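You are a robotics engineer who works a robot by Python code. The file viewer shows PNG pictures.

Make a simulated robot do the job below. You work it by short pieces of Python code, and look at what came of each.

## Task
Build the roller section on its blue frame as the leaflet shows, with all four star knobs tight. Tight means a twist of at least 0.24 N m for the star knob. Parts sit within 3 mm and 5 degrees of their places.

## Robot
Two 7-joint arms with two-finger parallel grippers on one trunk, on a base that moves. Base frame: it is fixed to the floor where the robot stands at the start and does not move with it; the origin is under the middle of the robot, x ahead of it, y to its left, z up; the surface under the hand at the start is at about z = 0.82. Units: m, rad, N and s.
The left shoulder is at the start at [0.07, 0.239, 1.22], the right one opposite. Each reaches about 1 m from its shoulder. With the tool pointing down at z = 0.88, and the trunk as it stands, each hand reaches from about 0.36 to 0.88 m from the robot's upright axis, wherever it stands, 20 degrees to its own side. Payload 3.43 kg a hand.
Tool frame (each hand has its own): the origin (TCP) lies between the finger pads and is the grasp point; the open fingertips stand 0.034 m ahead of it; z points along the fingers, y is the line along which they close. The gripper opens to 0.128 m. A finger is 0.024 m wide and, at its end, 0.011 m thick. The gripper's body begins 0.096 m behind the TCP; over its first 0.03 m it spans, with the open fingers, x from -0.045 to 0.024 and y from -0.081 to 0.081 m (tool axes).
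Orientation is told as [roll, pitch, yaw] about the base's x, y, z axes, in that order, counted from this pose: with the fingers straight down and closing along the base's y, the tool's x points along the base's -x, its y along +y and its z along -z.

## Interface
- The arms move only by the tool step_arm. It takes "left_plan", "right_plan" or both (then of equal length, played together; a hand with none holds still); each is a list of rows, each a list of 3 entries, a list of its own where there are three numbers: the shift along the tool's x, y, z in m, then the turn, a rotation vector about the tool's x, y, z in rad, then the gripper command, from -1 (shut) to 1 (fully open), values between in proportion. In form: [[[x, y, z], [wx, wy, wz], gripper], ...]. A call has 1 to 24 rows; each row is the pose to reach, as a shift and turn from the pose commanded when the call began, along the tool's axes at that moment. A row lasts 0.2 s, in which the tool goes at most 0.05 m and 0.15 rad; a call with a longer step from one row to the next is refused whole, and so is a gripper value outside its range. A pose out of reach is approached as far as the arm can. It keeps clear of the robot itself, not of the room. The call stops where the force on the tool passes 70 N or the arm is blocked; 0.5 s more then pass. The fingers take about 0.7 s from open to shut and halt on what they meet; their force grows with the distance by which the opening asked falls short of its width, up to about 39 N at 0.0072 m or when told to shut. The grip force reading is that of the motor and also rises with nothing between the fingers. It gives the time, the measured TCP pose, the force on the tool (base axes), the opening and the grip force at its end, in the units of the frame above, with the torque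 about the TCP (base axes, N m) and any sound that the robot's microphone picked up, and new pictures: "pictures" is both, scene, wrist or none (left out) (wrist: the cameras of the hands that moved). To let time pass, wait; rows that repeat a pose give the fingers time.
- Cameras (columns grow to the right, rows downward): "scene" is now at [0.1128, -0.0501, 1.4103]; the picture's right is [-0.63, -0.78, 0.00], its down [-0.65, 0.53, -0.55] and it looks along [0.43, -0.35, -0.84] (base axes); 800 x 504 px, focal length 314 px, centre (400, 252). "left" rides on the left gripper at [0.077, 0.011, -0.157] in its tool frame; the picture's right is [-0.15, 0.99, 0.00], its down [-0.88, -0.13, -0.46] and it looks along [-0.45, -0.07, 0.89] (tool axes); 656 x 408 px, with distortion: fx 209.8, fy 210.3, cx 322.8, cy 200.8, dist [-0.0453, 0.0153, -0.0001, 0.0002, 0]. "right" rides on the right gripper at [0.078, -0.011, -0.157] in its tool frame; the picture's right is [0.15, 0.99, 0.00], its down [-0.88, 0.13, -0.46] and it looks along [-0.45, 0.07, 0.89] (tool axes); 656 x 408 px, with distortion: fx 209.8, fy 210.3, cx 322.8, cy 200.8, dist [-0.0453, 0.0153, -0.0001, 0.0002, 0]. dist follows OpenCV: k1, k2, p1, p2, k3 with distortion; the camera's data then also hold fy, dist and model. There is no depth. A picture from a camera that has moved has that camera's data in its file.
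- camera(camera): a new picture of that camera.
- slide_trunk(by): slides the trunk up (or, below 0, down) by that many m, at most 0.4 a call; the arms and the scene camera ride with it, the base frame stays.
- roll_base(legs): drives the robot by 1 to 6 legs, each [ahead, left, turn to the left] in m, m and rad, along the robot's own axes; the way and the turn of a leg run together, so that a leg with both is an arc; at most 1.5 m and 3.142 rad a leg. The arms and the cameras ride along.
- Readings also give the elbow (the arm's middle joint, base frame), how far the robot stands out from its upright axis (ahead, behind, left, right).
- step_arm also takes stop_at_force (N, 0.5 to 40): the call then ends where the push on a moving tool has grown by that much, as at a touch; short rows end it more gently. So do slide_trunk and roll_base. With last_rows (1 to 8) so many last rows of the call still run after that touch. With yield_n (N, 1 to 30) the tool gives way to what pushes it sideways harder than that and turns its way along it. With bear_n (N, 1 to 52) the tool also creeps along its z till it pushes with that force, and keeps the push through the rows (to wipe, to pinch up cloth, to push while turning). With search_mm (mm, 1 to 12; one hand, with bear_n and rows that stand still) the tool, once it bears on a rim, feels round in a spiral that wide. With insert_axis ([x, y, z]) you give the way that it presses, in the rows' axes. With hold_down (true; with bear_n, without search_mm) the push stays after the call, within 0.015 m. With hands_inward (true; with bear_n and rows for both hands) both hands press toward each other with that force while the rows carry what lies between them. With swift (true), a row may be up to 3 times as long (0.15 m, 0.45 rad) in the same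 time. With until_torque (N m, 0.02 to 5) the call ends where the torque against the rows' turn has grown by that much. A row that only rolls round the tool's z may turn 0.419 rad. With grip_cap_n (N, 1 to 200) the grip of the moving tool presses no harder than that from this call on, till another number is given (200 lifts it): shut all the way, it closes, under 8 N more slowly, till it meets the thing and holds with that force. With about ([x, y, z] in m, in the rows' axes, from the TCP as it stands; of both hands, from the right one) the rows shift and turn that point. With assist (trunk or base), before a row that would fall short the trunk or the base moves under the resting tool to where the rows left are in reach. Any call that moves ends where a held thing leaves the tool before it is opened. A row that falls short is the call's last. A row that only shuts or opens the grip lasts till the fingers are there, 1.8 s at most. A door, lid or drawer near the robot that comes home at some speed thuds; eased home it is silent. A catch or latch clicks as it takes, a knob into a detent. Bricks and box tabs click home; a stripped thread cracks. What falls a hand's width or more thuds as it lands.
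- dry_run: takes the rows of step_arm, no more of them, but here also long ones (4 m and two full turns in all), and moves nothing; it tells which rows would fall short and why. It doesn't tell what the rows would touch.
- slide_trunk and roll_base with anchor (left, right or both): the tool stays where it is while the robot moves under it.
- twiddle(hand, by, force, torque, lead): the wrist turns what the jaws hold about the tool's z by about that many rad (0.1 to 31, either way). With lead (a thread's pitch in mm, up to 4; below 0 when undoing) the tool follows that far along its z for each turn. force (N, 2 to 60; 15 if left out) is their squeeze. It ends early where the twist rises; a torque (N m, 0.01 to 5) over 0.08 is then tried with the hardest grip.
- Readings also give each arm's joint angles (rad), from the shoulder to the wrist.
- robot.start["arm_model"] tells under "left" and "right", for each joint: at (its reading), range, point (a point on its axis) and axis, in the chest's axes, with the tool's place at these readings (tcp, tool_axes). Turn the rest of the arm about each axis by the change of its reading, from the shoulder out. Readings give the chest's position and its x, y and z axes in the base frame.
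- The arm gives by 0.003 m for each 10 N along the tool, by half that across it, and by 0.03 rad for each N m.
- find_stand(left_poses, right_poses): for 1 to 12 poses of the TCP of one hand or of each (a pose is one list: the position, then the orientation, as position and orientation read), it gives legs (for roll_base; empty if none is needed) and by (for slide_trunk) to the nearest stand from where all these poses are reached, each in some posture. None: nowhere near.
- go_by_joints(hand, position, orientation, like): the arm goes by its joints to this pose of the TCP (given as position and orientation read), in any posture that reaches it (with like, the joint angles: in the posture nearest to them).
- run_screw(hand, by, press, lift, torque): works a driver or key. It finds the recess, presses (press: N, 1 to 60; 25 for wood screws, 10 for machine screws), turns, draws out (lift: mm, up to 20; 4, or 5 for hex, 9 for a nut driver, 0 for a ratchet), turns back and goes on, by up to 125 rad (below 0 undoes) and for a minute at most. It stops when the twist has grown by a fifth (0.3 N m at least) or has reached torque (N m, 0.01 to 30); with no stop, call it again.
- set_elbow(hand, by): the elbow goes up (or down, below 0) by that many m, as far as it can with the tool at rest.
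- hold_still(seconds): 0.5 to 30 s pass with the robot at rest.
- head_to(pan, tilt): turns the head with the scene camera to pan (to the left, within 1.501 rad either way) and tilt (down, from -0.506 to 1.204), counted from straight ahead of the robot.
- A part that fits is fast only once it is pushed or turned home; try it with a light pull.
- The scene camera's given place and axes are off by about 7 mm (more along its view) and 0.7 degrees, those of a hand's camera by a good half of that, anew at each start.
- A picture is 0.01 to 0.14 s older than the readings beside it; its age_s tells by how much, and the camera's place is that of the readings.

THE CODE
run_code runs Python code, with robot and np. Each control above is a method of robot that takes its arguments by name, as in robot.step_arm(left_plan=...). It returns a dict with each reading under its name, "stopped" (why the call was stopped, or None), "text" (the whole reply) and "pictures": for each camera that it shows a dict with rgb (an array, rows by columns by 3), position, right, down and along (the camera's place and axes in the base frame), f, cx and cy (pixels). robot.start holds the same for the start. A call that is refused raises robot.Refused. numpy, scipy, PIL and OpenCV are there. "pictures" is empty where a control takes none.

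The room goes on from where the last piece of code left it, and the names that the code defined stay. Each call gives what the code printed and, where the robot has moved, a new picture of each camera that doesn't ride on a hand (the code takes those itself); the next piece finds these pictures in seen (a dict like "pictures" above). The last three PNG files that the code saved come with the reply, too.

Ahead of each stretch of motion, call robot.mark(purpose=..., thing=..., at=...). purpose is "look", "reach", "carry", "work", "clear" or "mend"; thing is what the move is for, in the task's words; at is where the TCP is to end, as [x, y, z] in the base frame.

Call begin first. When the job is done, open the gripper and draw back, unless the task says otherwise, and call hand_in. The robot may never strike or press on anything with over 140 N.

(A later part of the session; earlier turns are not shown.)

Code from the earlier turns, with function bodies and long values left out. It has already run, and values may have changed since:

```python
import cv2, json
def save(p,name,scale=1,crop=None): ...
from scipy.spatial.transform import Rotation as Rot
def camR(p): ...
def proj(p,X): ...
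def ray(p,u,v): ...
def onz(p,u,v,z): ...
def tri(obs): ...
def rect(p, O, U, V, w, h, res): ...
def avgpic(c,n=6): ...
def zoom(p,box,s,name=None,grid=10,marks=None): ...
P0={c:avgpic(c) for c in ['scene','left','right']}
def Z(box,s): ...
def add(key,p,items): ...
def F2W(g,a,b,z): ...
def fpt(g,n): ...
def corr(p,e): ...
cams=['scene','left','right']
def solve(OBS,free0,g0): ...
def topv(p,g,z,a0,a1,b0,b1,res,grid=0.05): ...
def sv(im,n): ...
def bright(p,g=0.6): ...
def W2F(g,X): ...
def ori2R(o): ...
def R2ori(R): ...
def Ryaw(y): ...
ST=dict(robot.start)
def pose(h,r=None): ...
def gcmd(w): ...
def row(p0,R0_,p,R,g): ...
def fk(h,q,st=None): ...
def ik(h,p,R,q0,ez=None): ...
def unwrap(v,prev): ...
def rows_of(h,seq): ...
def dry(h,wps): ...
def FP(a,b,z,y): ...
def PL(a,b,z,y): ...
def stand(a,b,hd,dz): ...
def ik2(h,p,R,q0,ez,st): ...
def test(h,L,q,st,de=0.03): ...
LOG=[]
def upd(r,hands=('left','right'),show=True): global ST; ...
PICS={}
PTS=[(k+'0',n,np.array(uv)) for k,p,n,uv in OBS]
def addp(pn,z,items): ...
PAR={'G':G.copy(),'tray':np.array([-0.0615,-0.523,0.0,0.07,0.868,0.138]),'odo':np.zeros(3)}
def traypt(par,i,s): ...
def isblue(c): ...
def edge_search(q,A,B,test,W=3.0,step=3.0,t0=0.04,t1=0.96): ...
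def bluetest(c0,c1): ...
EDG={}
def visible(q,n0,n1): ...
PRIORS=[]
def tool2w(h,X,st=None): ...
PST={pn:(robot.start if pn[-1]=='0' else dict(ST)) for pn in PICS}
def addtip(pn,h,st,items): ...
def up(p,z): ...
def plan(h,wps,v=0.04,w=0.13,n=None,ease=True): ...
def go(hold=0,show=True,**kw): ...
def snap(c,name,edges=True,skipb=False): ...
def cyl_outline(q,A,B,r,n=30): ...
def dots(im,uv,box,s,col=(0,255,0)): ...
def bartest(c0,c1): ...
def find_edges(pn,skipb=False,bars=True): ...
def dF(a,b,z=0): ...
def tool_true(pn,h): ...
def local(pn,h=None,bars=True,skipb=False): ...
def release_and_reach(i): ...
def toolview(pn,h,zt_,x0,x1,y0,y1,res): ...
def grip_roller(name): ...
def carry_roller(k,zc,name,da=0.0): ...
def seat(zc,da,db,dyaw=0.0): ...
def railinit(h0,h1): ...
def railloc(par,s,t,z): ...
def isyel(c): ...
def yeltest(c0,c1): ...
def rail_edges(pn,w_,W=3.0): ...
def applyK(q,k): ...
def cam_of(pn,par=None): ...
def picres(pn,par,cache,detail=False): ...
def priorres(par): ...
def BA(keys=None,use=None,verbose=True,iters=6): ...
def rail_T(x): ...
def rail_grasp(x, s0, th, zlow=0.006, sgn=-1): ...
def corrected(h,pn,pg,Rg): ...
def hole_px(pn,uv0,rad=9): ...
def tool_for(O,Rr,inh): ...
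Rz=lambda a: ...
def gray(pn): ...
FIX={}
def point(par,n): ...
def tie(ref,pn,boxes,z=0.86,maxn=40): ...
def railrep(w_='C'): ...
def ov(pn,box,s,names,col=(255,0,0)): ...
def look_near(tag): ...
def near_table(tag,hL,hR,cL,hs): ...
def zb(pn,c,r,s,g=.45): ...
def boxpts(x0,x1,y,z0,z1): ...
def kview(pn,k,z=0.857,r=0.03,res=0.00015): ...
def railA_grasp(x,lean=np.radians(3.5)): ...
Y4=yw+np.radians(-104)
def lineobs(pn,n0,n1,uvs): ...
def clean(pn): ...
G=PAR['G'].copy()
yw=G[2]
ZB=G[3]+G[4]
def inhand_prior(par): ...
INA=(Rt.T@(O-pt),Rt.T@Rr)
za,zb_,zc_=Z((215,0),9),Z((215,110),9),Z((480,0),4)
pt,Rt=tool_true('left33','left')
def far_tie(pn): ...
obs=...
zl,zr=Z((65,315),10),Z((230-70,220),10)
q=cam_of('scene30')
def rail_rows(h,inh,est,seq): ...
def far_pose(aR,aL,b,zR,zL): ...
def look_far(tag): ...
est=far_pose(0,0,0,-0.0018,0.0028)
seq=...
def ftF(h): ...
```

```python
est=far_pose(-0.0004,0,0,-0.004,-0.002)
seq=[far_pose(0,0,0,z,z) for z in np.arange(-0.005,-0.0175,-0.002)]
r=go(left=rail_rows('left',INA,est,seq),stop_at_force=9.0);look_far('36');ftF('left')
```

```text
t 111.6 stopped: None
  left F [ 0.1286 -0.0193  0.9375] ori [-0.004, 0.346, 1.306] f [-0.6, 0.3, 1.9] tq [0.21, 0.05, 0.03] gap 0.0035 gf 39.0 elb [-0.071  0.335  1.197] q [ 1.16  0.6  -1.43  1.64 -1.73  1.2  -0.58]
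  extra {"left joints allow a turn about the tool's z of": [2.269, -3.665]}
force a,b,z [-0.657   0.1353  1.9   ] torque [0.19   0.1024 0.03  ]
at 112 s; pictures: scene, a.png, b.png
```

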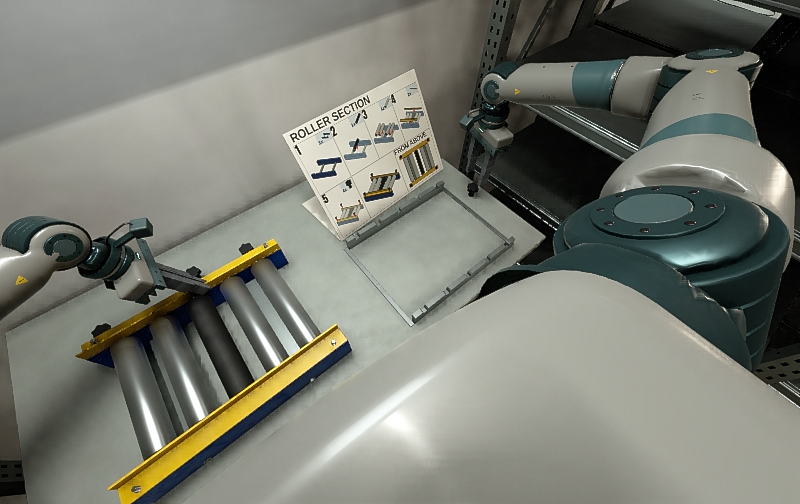

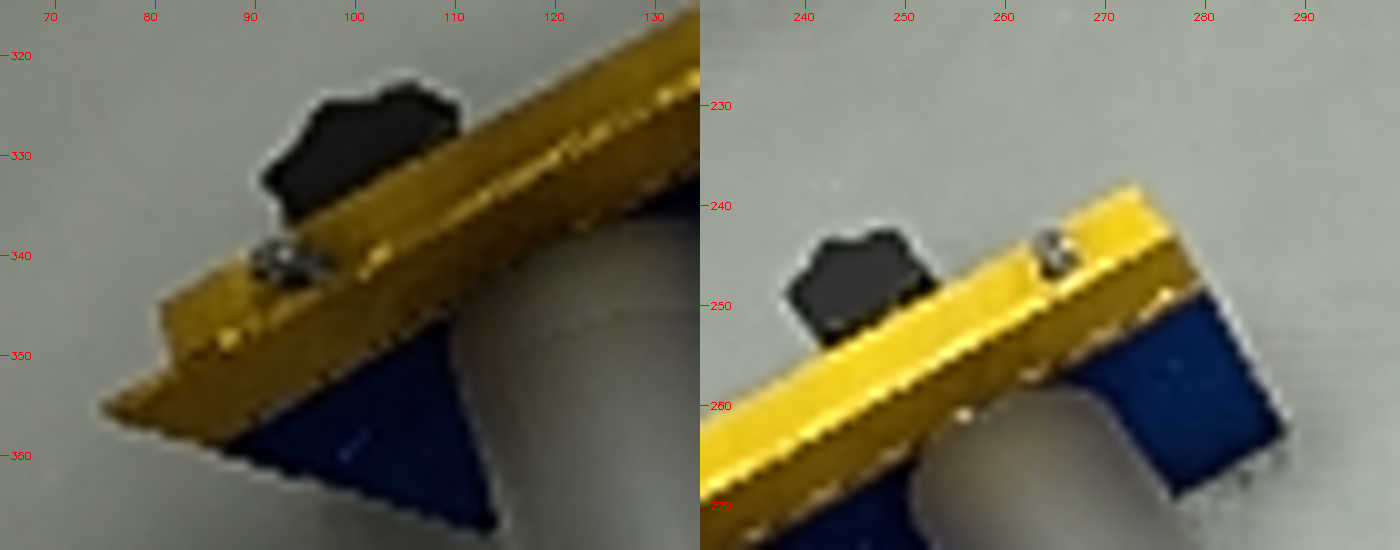

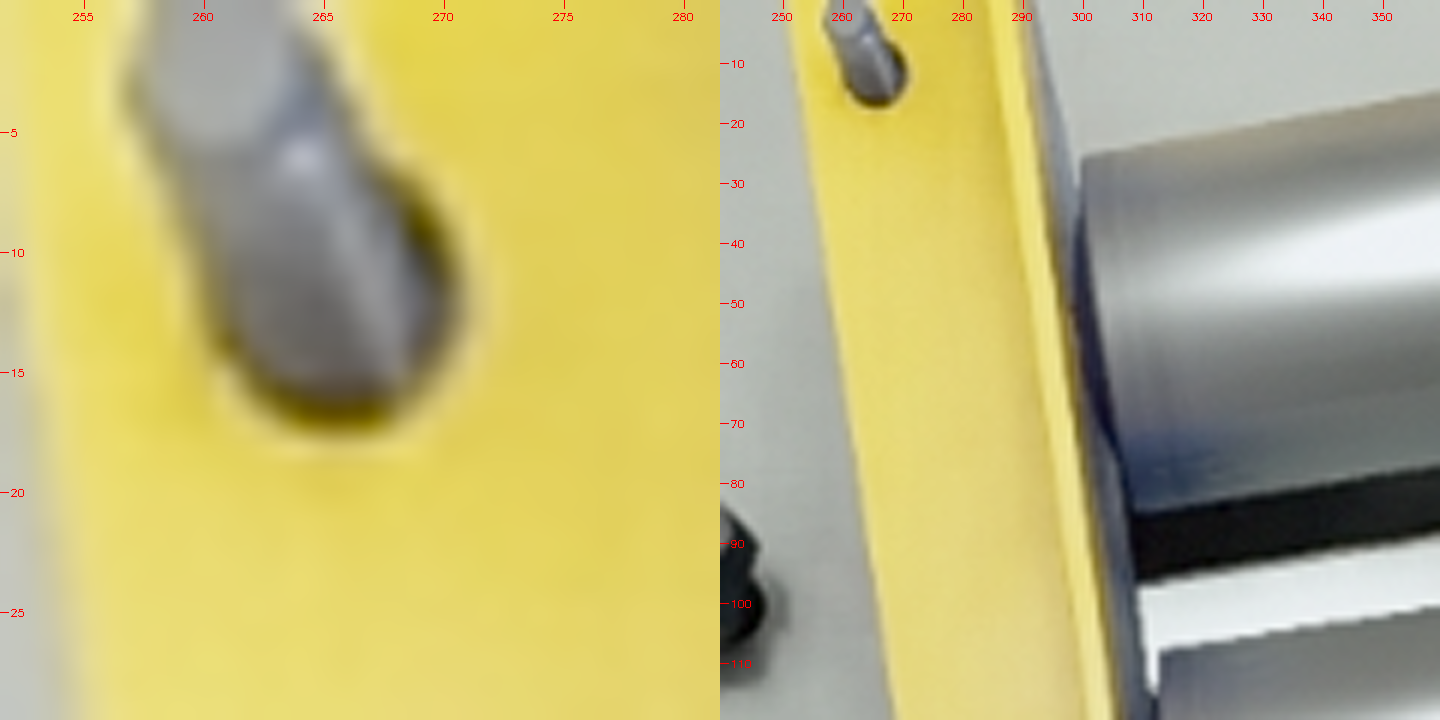

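```python
def handcam(pn):
    """camera in the reading's world, placed relative to the fingers"""
    c,p,_=PICS[pn];return applyK(corr(p,PAR['E'+c]+PAR['d'+c+'T']),PAR['K'+c])
def tool_true(pn,h):
    q0=handcam(pn);q1=cam_of(pn);pt,Rt=pose(h,PST[pn]);D=camR(q1).T@camR(q0);return q1['position']+D@(pt-q0['position']),D@Rt
def toolview(pn,h,zt_,x0,x1,y0,y1,res,g=.6):
    q=handcam(pn);pt,Rt=pose(h,PST[pn]);O=pt+Rt@np.array([x1,y0,zt_]);im=rect(bright(q,g),O,Rt[:,1],-Rt[:,0],y1-y0+1e-7,x1-x0+1e-7,res).copy()
    for y in np.arange(np.ceil(y0/.005)*.005,y1,.005):
        X=int(round((y-y0)/res));cv2.line(im,(X,0),(X,10),(255,0,0),1);cv2.putText(im,'%d'%round(y*1000),(X-10,22),0,.35,(255,0,0),1)
    for x in np.arange(np.ceil(x0/.005)*.005,x1,.005):
        Y=int(round((x1-x)/res));cv2.line(im,(0,Y),(10,Y),(255,0,0),1);cv2.putText(im,'%d'%round(x*1000),(12,Y+4),0,.35,(255,0,0),1)
    X,Y=int(round(-y0/res)),int(round(x1/res));cv2.drawMarker(im,(X,Y),(0,255,0),cv2.MARKER_CROSS,15,1);cv2.circle(im,(X,Y),int(0.0172/res),(0,255,0),1)
    return im
KZ=0.8545;ZK=KZ-0.010+0.034
pk4=onz(handcam('right30'),*Z((275,140),12)(562,346),KZ);print(W2F(G,pk4))
p0,Rn=pose('left')
robot.mark(purpose='clear',thing='yellow rail',at=(p0+[0,0,0.05]).tolist())
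go(left=[[[0,0,-0.0005],[0,0,0],gcmd(0.016)]]*2,show=False)
# k1 lobes at 7 deg -> closing line at 37+60k deg from a ; hand yaw = that - 90
Y1=yw+np.radians(67);pk1=PAR['k1']
robot.mark(purpose='reach',thing='star knob',at=up(pk4,ZK).tolist())
p0,Rn=pose('left')
Lp=plan('left',[dict(p=p0+[0,0,0.045],r=0.02,v=0.025),dict(p=up(pk1,0.975),R=Ryaw(Y1),g=gcmd(0.046),r=0.025,v=0.035),dict(p=up(pk1,0.92),v=0.025)])
Rp=plan('right',[dict(p=up(pk4,0.91),R=Ryaw(Y4),g=gcmd(0.046),v=0.004),dict(p=up(pk4,ZK),v=0.006)],n=len(Lp));print(len(Lp))
r=go(left=Lp,right=Rp)
for c in cams: snap(c,c+'37',edges=False)
save(PICS['left37'][1],'l.png',2)
sv(np.hstack([toolview(h+'37',h,ST[h+'_position'][2]-KZ,-.035,.035,-.035,.035,0.0001) for h in['left','right']]),'a.png')
```

```text
[ 0.003  -0.762   0.8545]
12
t 116.2 stopped: None
  left F [0.2097 0.1942 0.9188] ori [0.004, -0.003, 0.906] f [0.2, 0.6, -0.4] tq [-0.01, -0.01, -0.01] gap 0.0461 gf 0.1 elb [-0.076  0.365  1.232] q [ 1.26  0.68 -1.52  1.29 -1.77  1.37 -1.34]
  right F [ 0.0044 -0.761   0.878 ] ori [-0.002, 0.003, -2.076] f [-0.2, 0.5, 0.8] tq [-0.01, -0.01, 0.01] gap 0.0461 gf 0.1 elb [-0.309 -0.76   1.258] q [ 0.91  1.31 -1.34  1.42 -1.68  1.14 -1.22]
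  extra {"left joints allow a turn about the tool's z of": [1.571, -4.363], "right joints allow a turn about the tool's z of": [4.189, -1.745]}
at 116 s; pictures: scene, l.png, a.png
```

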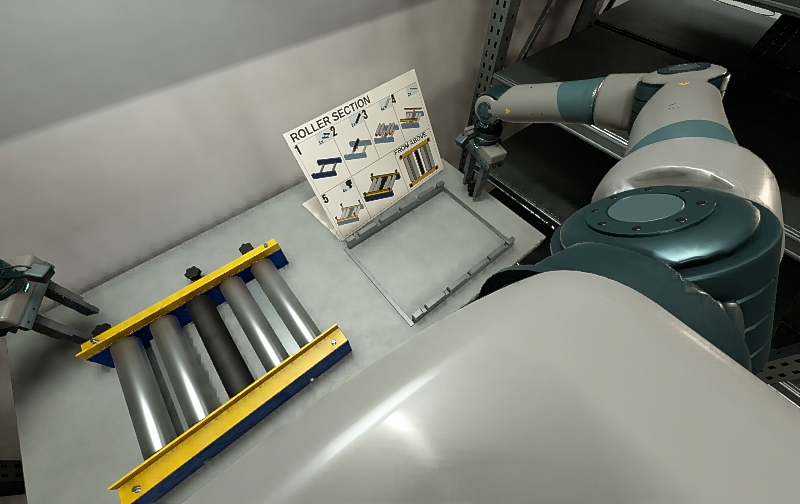

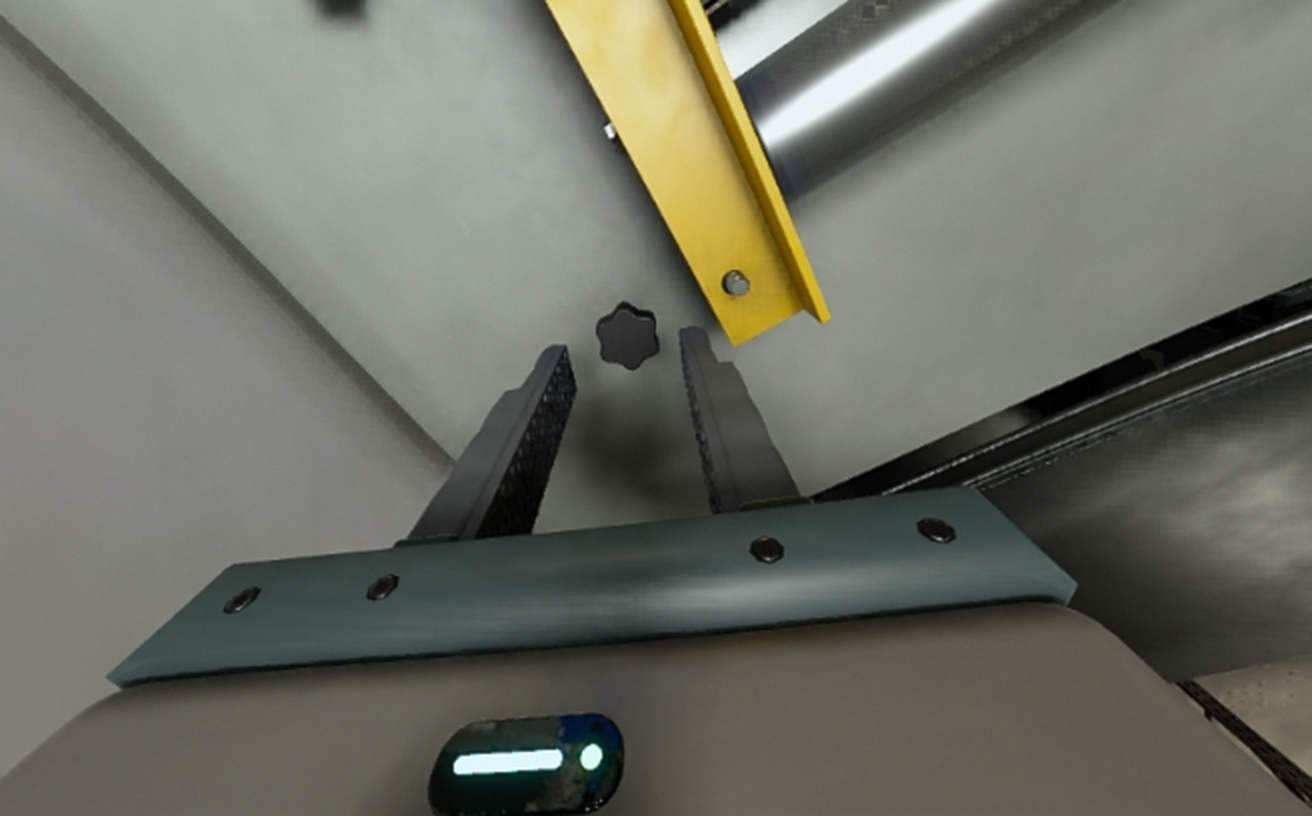

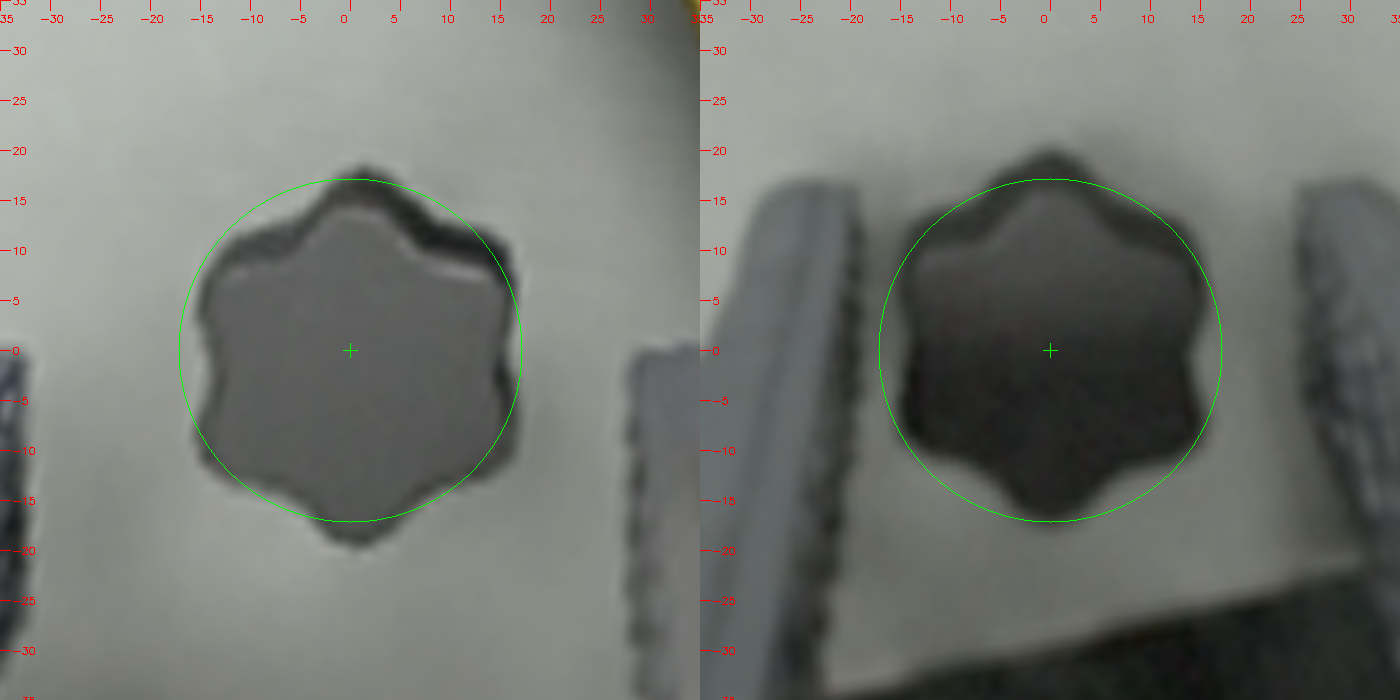

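```python
def tipmarks(pn,h):
    gap=PST[pn][h+'_finger_gap'];f=PAR['fing']
    return proj(handcam(pn),tool2w(h,[[sx*f[1],sy*(gap/2+f[3]),f[2]] for sx in(1,-1) for sy in(-1,1)]+[[0,0,PST[pn][h+'_position'][2]-KZ]],PST[pn]))
print(tipmarks('right37','right'),tipmarks('right30','right'),tipmarks('left37','left'))
sv(np.hstack([zoom(bright(PICS[pn][1],.5),(280,140,370,220),8,None,10,tipmarks(pn,'right')) for pn in['right30','right37']]),'a.png')
zoom(bright(PICS['left37'][1],.5),(265,125,385,215),10,'b.png',10,tipmarks('left37','left'))
```

```text
[[295.2056 167.4208]
 [344.6072 174.4138]
 [293.0866 189.8651]
 [340.0716 196.1645]
 [318.2291 186.499 ]] [[293.4645 166.627 ]
 [347.8425 174.2615]
 [291.5027 188.8989]
 [343.2391 195.7914]
 [319.6315 168.8048]] [[283.6175 169.936 ]
 [335.322  162.6888]
 [289.0738 192.938 ]
 [338.1314 186.4261]
 [312.6023 167.6388]]
at 116 s; pictures: a.png, b.png
```

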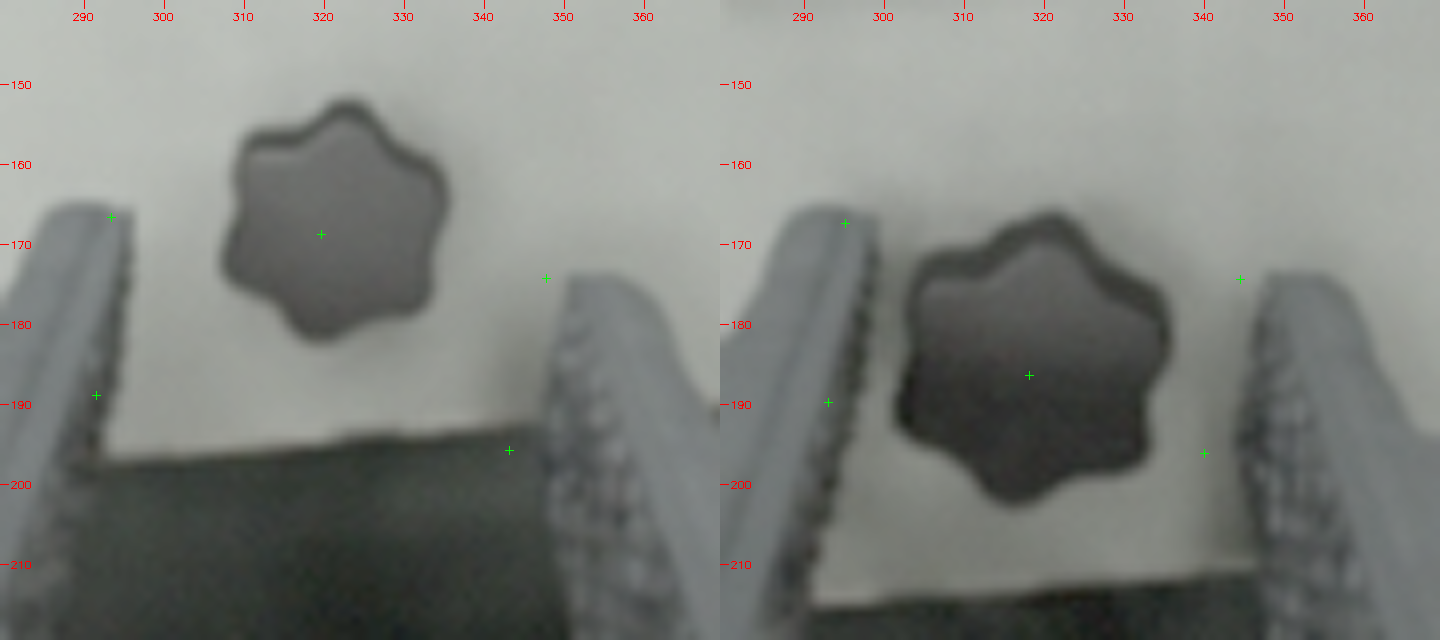

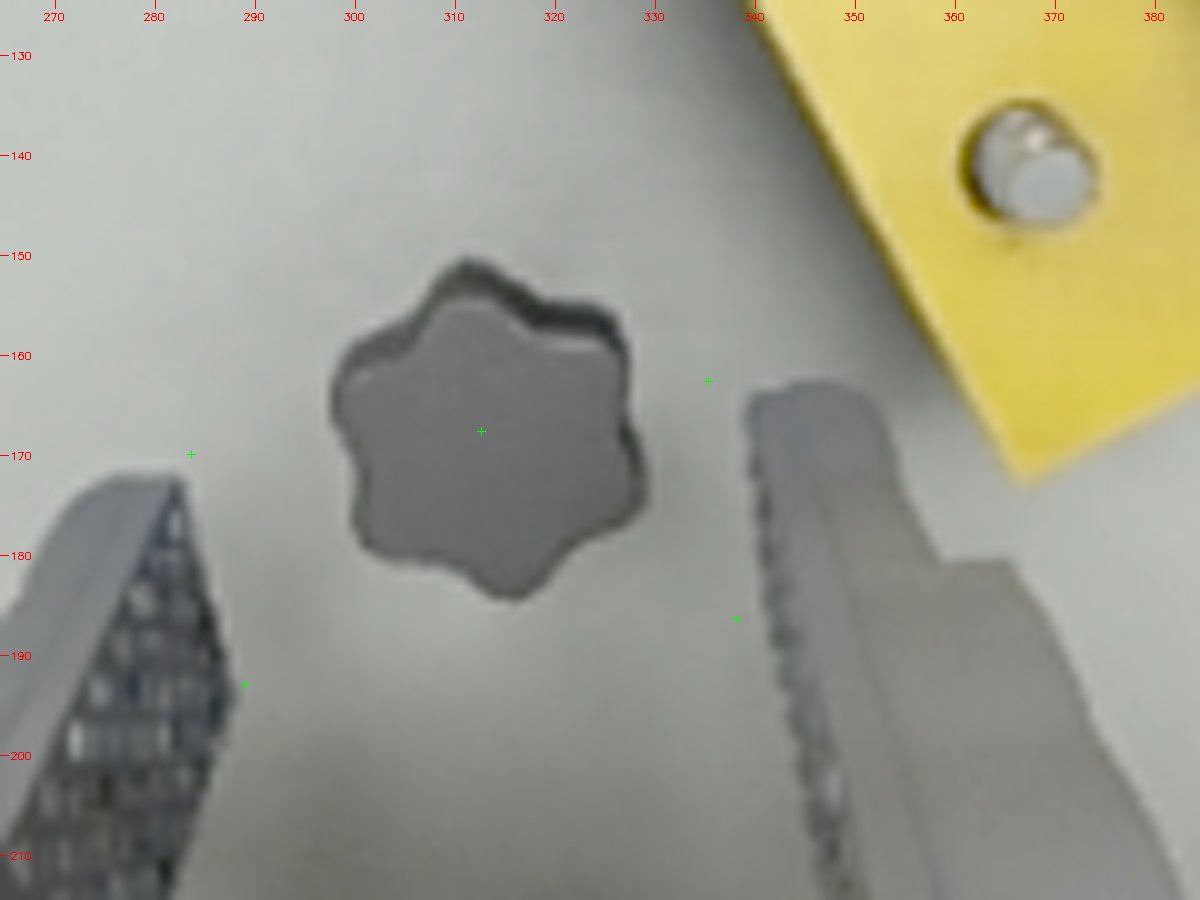

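```python
for h in['right','left']:
    for pn,(c,p,_) in PICS.items():
        if c==h and pn[-1]!='T':
            pt,Rt=pose(h,PST[pn]);rel=Rt.T@(p['position']-pt);Rr=camR(p)@Rt
            if pn==h+'0': Rref=Rr
            print(pn,(rel*1000).round(1),(Rot.from_matrix(Rref.T@Rr).as_rotvec()*1000).round(1),'d',(PAR.get('d'+pn,np.zeros(6))*1000).round(1))
```

```text
right0 [  76.7  -13.8 -157.1] [-0.  0. -0.] d [ 1.3 -0.6  0.6  1.4  0.4  0.4]
right1 [  76.7  -11.3 -155.6] [-0.5 -2.4 -0.7] d [-0.4 -0.3 -0.5  2.  -0.6  2.2]
right2 [  75.7  -11.  -157.8] [-1.9 -2.5 -0.4] d [ 0.8 -0.6  0.1 -0.2 -1.8  1.3]
right3 [  77.1  -12.4 -157.3] [-0.9 -3.2 -0.9] d [ 0.4  0.1  0.4 -1.6 -1.7 -1. ]
right4 [  77.7  -11.9 -156.8] [-0.5 -4.8 -1.3] d [ 1.5  0.4 -0.4  0.   0.4 -2.2]
right5 [  77.7  -10.9 -157.4] [ 1.4 -2.8 -3.5] d [-0.  0. -0. -0.  0.  0.]
right6 [  78.   -12.6 -156.2] [ 2.6 -2.7  2.7] d [ 0.1  0.5 -0.5 -1.8  1.9 -0.5]
right7 [  76.2  -11.9 -156.3] [ 1.3 -6.3 -2.9] d [-0.2  0.6 -0.8 -0.9 -0.3  1.8]
right8 [  76.6  -11.2 -158.1] [-0.2 -5.8 -3.1] d [-1.8 -2.3  0.4  1.4  1.1 -2.2]
right9 [  76.5  -11.2 -158.1] [ 0.1 -6.  -3. ] d [0. 0. 0. 0. 0. 0.]
right10 [  75.3  -12.4 -157.8] [-0.1 -4.1 -1.9] d [ 0.3  0.1 -0.2 -3.1 -1.1  0.8]
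right11 [  76.4  -12.5 -156.9] [ 0.  -4.3  0.2] d [-1.3 -1.4 -0.6 -0.1 -0.1 -4.1]
right12 [  76.3  -12.5 -157. ] [ 0.5 -5.3  0.4] d [0. 0. 0. 0. 0. 0.]
right13 [  78.4  -11.  -155.4] [-0.7 -3.8  0.4] d [ 0.2  0.9 -0.3  0.1 -1.3  0.5]
right14 [  79.3  -11.9 -157.2] [ 2.  -3.5 -0.6] d [-2.1  0.7  0.3  3.9  6.  -0.5]
right15 [  77.8  -11.1 -155.6] [ 1.1 -2.8 -1.6] d [0. 0. 0. 0. 0. 0.]
right16 [  77.4  -12.6 -156.5] [ 1.6 -2.6 -1. ] d [ 0.1 -0.2  0.3 -0.2 -0.2  0.7]
right17 [  76.5  -12.3 -157. ] [ 0.9 -4.6  0.6] d [-0.5  0.   0.   6.1  1.2  2.7]
right18 [  76.5  -12.  -157. ] [-0.4 -4.9  0.4] d [0. 0. 0. 0. 0. 0.]
right19 [  77.8  -12.3 -157.1] [ 0.2 -4.6  1.3] d [ 0.8  0.3  0.5  1.3 -0.5 -0.3]
right20 [  78.2  -12.7 -157. ] [-0.7 -2.1  1.3] d [-0.9  0.1  0.4 -1.8 -2.1 -0.3]
right21 [  77.9  -12.4 -156.7] [-0.7 -3.1  0.8] d [ 0.4  1.2  0.4  0.2  1.2 -0.1]
right22 [  77.1  -12.  -156.6] [ 0.7 -4.4  0.7] d [0. 0. 0. 0. 0. 0.]
right23 [  77.4  -11.9 -156.5] [ 0.2 -2.1 -0.8] d [-0.3 -0.4 -0.2  0.2 -1.4 -1.1]
right24 [  75.8  -11.6 -157.7] [ 3.5 -4.6 -0.7] d [0. 0. 0. 0. 0. 0.]
right25 [  77.9  -10.2 -157.4] [-1.5 -2.2 -1.7] d [-0.8 -0.4 -1.1 -2.   0.8  0.4]
right26 [  77.8  -10.8 -157.6] [ 2.3 -3.  -2.2] d [0. 0. 0. 0. 0. 0.]
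right27 [  76.8  -10.6 -156.7] [-0.7 -1.5 -1.8] d [0. 0. 0. 0. 0. 0.]
right28 [  78.6  -11.1 -156.3] [ 0.3 -4.3 -0. ] d [0. 0. 0. 0. 0. 0.]
right30 [  77.3  -10.7 -156.9] [-1.1 -2.1 -2.4] d [-0.2  0.3  0.   0.7  0.3  0.1]
right37 [  76.9  -10.5 -154.8] [ 0.7 -3.3 -0.3] d [0. 0. 0. 0. 0. 0.]
left0 [  78.2   11.3 -156.9] [ 0. -0.  0.] d [-0.1 -0.5  0.7  1.9 -0.1 -0.3]
left1 [  79.1   11.1 -155.6] [ 3.   4.9 -0.6] d [ 0.3  0.4 -0.3 -1.5 -0.6  0.7]
left2 [  78.9   13.  -155.3] [ 2.   3.8 -0.9] d [-0.   0.3 -0.5  1.2 -0.8  0.2]
left4 [  77.3   11.7 -155.5] [2.5 2.1 1.7] d [-0.6 -0.2  0.4 -0.4 -0.5 -0.4]
left21 [  77.8   11.5 -155.6] [2.4 4.2 1.9] d [-0.5  0.  -0.6 -0.9 -0.  -0.7]
left25 [  77.6   11.6 -155.7] [2.4 3.8 1.9] d [-0.7  0.1  0.  -1.5 -1.9 -2.2]
left26 [  77.7   11.4 -155.7] [2.4 3.8 1.9] d [-0.3  0.3  0.  -1.5 -1.3 -1.6]
left27 [  77.7   11.5 -155.7] [2.5 3.9 1.9] d [-0.4  0.3  0.1 -1.3 -1.5 -1.7]
left28 [  77.    12.4 -155.5] [1.3 3.9 0.5] d [0. 0. 0. 0. 0. 0.]
left30 [  78.2   11.2 -155.8] [-1.7  3.2  0.1] d [1.4 0.1 0.2 1.3 1.5 2.1]
left31 [  76.5   12.  -156.2] [1.9 2.4 2.2] d [0. 0. 0. 0. 0. 0.]
left32 [  76.8   12.  -156.6] [1.3 0.2 2.2] d [-1.2 -0.8 -1.2  0.7 -0.2  2.9]
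left33 [  78.4   11.5 -155.7] [3.1 3.7 0.5] d [-1.5  1.2 -0.7  0.3 -3.8 -0.1]
left34 [  77.7   11.5 -156.3] [1.1 4.2 1.2] d [0. 0. 0. 0. 0. 0.]
left35 [  77.7   11.7 -154.9] [1.3 3.  0.4] d [0. 0. 0. 0. 0. 0.]
left36 [  77.3   10.7 -156.2] [1.7 1.7 1. ] d [0. 0. 0. 0. 0. 0.]
left37 [  77.2   11.9 -156.8] [ 2.5  2.5 -1. ] d [0. 0. 0. 0. 0. 0.]
at 116 s; pictures: none, as the robot has not moved
```

```python
NOM={}
for h in['right','left']:
    rel=[];Rs=[]
    for pn,(c,p,_) in PICS.items():
        if c==h and pn[-1]!='T':
            pt,Rt=pose(h,PST[pn]);rel.append(Rt.T@(p['position']-pt));Rs.append(camR(p)@Rt)
    NOM[h]=(np.mean(rel,0),Rot.from_matrix(np.array(Rs)).mean().as_matrix());print(h,NOM[h][0])
def nomcam(p,h,pt,Rt):
    q=dict(p);q['position']=pt+Rt@NOM[h][0];q['right'],q['down'],q['along']=NOM[h][1]@Rt.T;return q
for h in['right','left']:
    PICS[h+'T']=(h,nomcam(P0[h],h,*pose(h,robot.start)),1);PAR['d'+h+'T']=np.zeros(6)
z_=Z((280-90,140),8);addtip('rightT','right',dict(robot.start,right_finger_gap=0.0461),[(1,-1,*z_(879,216)),(1,1,*z_(1267,272)),(-1,1,*z_(1236,449))])
z_=Z((265,125),10);addtip('leftT','left',dict(robot.start,left_finger_gap=0.0461),[(1,-1,*z_(183,477)),(-1,-1,*z_(236,699)),(1,1,*z_(744,400))])
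PRIORS.append(lambda par:np.r_[par['drightT'],par['dleftT']]/0.0003)
PTS[:]=[x for x in PTS if x[1] not in FIX and not x[1].startswith('Q,C')]
for pn in list(EDG): EDG[pn]=[x for x in EDG[pn] if not x[0].startswith('Q,C')]
PAR.pop('RC',None)
for pn in['scene33']: EDG[pn]=[]
sd=BA(verbose=False)
for k in['G','Eleft','Eright','fing','dleftT','drightT','kz']: print(k,PAR[k],(sd[k]*1000).round(1))
for h in['right','left']: print(picres(h+'T',PAR,{},True)[0].round(1))
def handcam(pn):
    c,p,_=PICS[pn];return applyK(corr(nomcam(p,c,*pose(c,PST[pn])),PAR['E'+c]+PAR['d'+c+'T']),PAR['K'+c])
KZ=PAR['kz'][0];ZK=KZ+0.024
sv(np.hstack([toolview(h+'37',h,ST[h+'_position'][2]-KZ,-.035,.035,-.035,.035,0.0001) for h in['left','right']]),'a.png')
```

```text
right [ 0.0772 -0.0117 -0.1568]
left [ 0.0777  0.0116 -0.1559]
G [ 0.475  -0.1389 -0.2605  0.8187  0.0744  0.2096  0.1282  0.1638  0.1521  0.1851  0.0145] [0.5 0.5 0.9 1.2 0.3 0.2 0.1 0.2 0.2 0.3 0.3]
Eleft [ 0.0075  0.0016  0.009   0.0082 -0.007   0.0051] [0.7 0.7 1.3 1.6 1.4 1.4]
Eright [ 0.0003  0.0007 -0.0008  0.0035 -0.0029  0.0005] [0.6 0.7 1.1 1.2 1.1 1.1]
fing [-0.0001  0.0117  0.0338  0.0007] [0.4 0.1 0.7 0.2]
dleftT [ 0.0001 -0.0005  0.0002 -0.0005 -0.0002 -0.0003] [0.7 0.7 0.8 2.8 2.6 2.5]
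drightT [ 0.0001 -0.      0.0006 -0.0003  0.      0.    ] [0.7 0.7 0.9 2.7 2.6 2.4]
kz [0.8556] [1.3]
[ 0.1  0.2  0.  -0.1  0.1  0.1 -0.4  0.3  0.3  0.8  0.2  0.2  0.4 -0.9 -0.1  0.4  0.3  0.  -0.7 -0.8 -0.2 -0.   0.2 -0.  -0.5 -0.6]
[-0.2 -0.1  0.1  0.2 -0.1 -0.1 -0.   0.4 -0.3 -0.1 -0.2  0.9  0.3 -0.2  2.1 -0.7  2.1 -0.  -2.2 -0.1]
at 116 s; pictures: a.png
```

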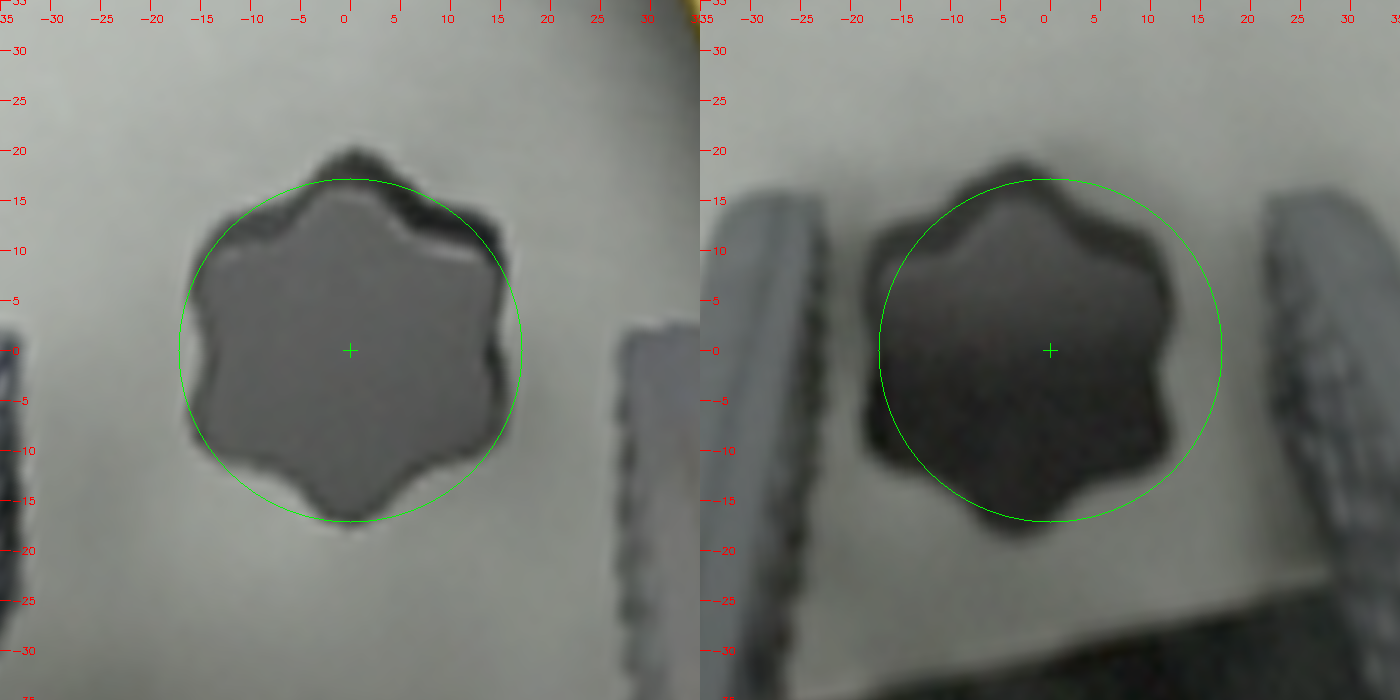

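```python
G=PAR['G'].copy();yw=G[2];ZB=G[3]+G[4];ZT=G[3]
def tshift(h,x,y,z=None):
    p,R=pose(h);q=p+R@np.array([x,y,0]);
    if z is not None: q[2]=z
    return q
Lp=plan('left',[dict(p=tshift('left',-0.0008,-0.0002,0.905),R=Ryaw(Y1),g=gcmd(0.040),v=0.006),dict(p=tshift('left',-0.0008,-0.0002,ZK),v=0.008)])
Rp=plan('right',[dict(p=tshift('right',-0.0011,-0.003,ZK),R=Ryaw(Y4))],n=3)
r=go(left=Lp,right=Rp)
for c in['left','right']: snap(c,c+'38',edges=False)
sv(np.hstack([toolview(h+'38',h,ST[h+'_position'][2]-KZ,-.035,.035,-.035,.035,0.0001) for h in['left','right']]),'a.png')
```

```text
t 117.9 stopped: None
  left F [0.2114 0.1962 0.8809] ori [-0.001, -0.001, 0.906] f [0.2, 0.0, -0.5] tq [0.02, -0.01, -0.02] gap 0.0405 gf 0.0 elb [-0.081  0.357  1.212] q [ 1.2   0.65 -1.52  1.23 -1.79  1.31 -1.37]
  right F [ 0.0006 -0.7608  0.8781] ori [0.003, -0.006, -2.075] f [0.0, -0.8, 0.0] tq [-0.01, 0.02, -0.01] gap 0.0461 gf 0.0 elb [-0.311 -0.762  1.26 ] q [ 0.91  1.32 -1.34  1.44 -1.69  1.14 -1.2 ]
  extra {"left joints allow a turn about the tool's z of": [1.571, -4.363], "right joints allow a turn about the tool's z of": [4.189, -1.745]}
at 118 s; pictures: scene, a.png
```

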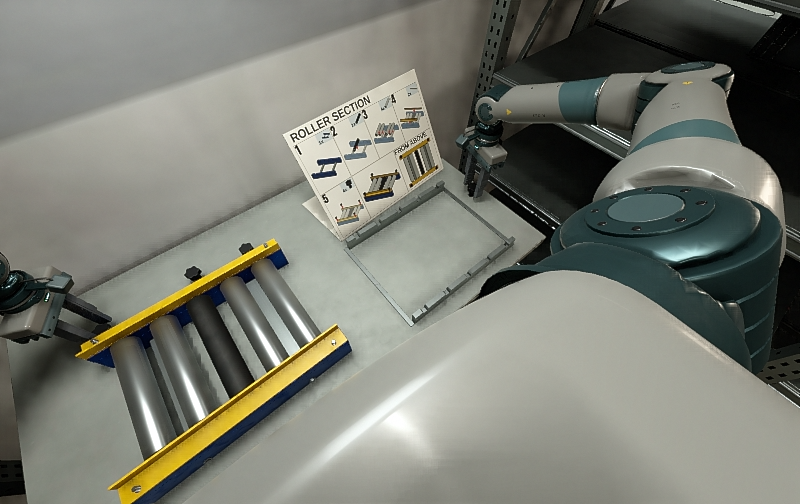

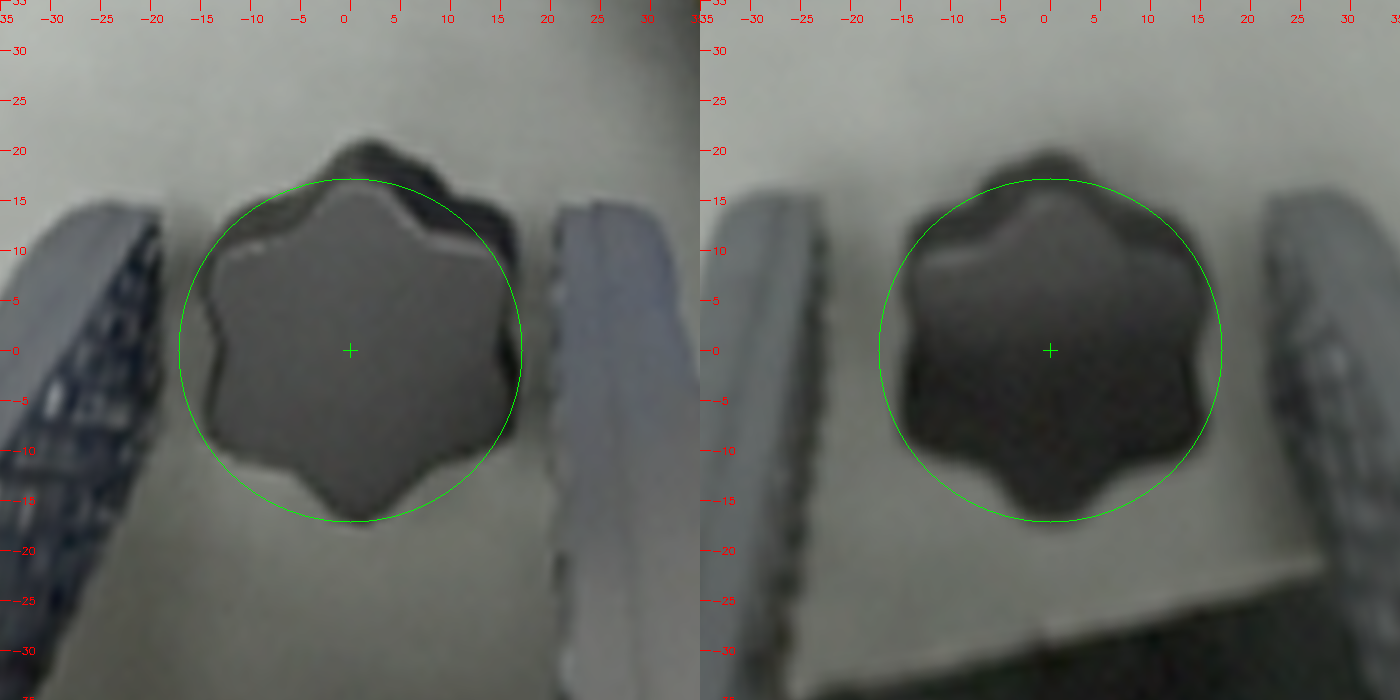

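```python
r=go(left=[[[0,0,0],[0,0,0],-1.0]],right=[[[0,0,0],[0,0,0],-1.0]])
for c in['left','right']: snap(c,c+'39',edges=False)
KN={h:dict(zb=ST[h+'_position'][2]-ZT,zt=ST[h+'_position'][2]-KZ) for h in['left','right']};print(KN)
sv(np.hstack([toolview(h+'39',h,KN[h]['zt'],-.035,.035,-.035,.035,0.0001) for h in['left','right']]),'a.png')
def stud(n): return point(PAR,n+'s1')
def khover(h,n,Y,back=0.018,dz=0.008): return stud(n)-back*Ryaw(Y)[:,0]+[0,0,KN[h]['zb']+dz]
if all(0.026<ST[h+'_finger_gap']<0.035 for h in KN):
    robot.mark(purpose='carry',thing='star knob',at=(stud('NR')+[0,0,KN['right']['zb']]).tolist())
    p0,_=pose('right');ph=khover('right','NR',Y4)
    Rp=plan('right',[dict(p=up(p0,0.98),r=0.05,v=0.03),dict(p=F2W(G,-0.125,-0.30,0.992),R=Ryaw(Y4),r=0.05,v=0.048),dict(p=ph,v=0.03)])
    p0,_=pose('left');ph=khover('left','FL',Y1)
    Lp=plan('left',[dict(p=up(p0,0.988),r=0.02,v=0.02),dict(p=ph,R=Ryaw(Y1),v=0.015)],n=len(Rp));print(len(Rp))
    t=robot.dry_run(left_plan=Lp,right_plan=Rp)['text'];print(t)
    if 'every row' in t:
        r=go(left=Lp,right=Rp)
        for c in cams: snap(c,c+'40',edges=False)
        sv(np.hstack([toolview(h+'40',h,ST[h+'_position'][2]-stud('NR')[2],-.035,.045,-.04,.04,0.0001) for h in['left','right']]),'b.png')
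        save(PICS['right40'][1],'r.png',2)
```

```text
t 118.5 stopped: None
  left F [0.2111 0.194  0.8805] ori [-0.001, -0.001, 0.906] f [-0.3, -0.3, 1.1] tq [-0.02, 0.02, 0.01] gap 0.0311 gf 39.3 elb [-0.081  0.357  1.212] q [ 1.2   0.65 -1.52  1.23 -1.79  1.31 -1.37]
  right F [ 0.0006 -0.7613  0.8785] ori [0.001, -0.006, -2.075] f [0.0, 0.3, 0.0] tq [-0.01, 0.0, 0.02] gap 0.0312 gf 38.6 elb [-0.311 -0.762  1.26 ] q [ 0.91  1.32 -1.34  1.44 -1.69  1.14 -1.2 ]
  extra {'left_mean force': [0.02, -0.09, 0.63], 'right_mean force': [-0.13, 0.28, -0.04], "left joints allow a turn about the tool's z of": [1.571, -4.363], "right joints allow a turn about the tool's z of": [4.189, -1.745]}
{'left': {'zb': np.float64(0.06176576283487889), 'zt': np.float64(0.024869147618723608)}, 'right': {'zb': np.float64(0.05976576283487889), 'zt': np.float64(0.022869147618723606)}}
18
every row is in reach
t 123.7 stopped: None
  left F [0.159  0.2038 0.9759] ori [-0.002, -0.001, 0.912] f [0.1, -0.5, -0.4] tq [0.0, 0.03, 0.0] gap 0.0311 gf 39.0 elb [-0.11   0.412  1.263] q [ 1.32  0.82 -1.52  1.58 -1.74  1.44 -1.19]
  right F [-0.1562 -0.2039  0.9752] ori [-0.001, 0.004, -2.077] f [-0.3, -0.4, -0.6] tq [0.02, -0.02, 0.0] gap 0.0312 gf 38.7 elb [-0.063 -0.522  1.17 ] q [ 1.13  0.48 -1.58  2.48 -1.99  1.74  0.63]
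  extra {"left joints allow a turn about the tool's z of": [1.745, -4.189], "right joints allow a turn about the tool's z of": [2.443, -4.189]}
at 124 s; pictures: scene, a.png, b.png, r.png
```

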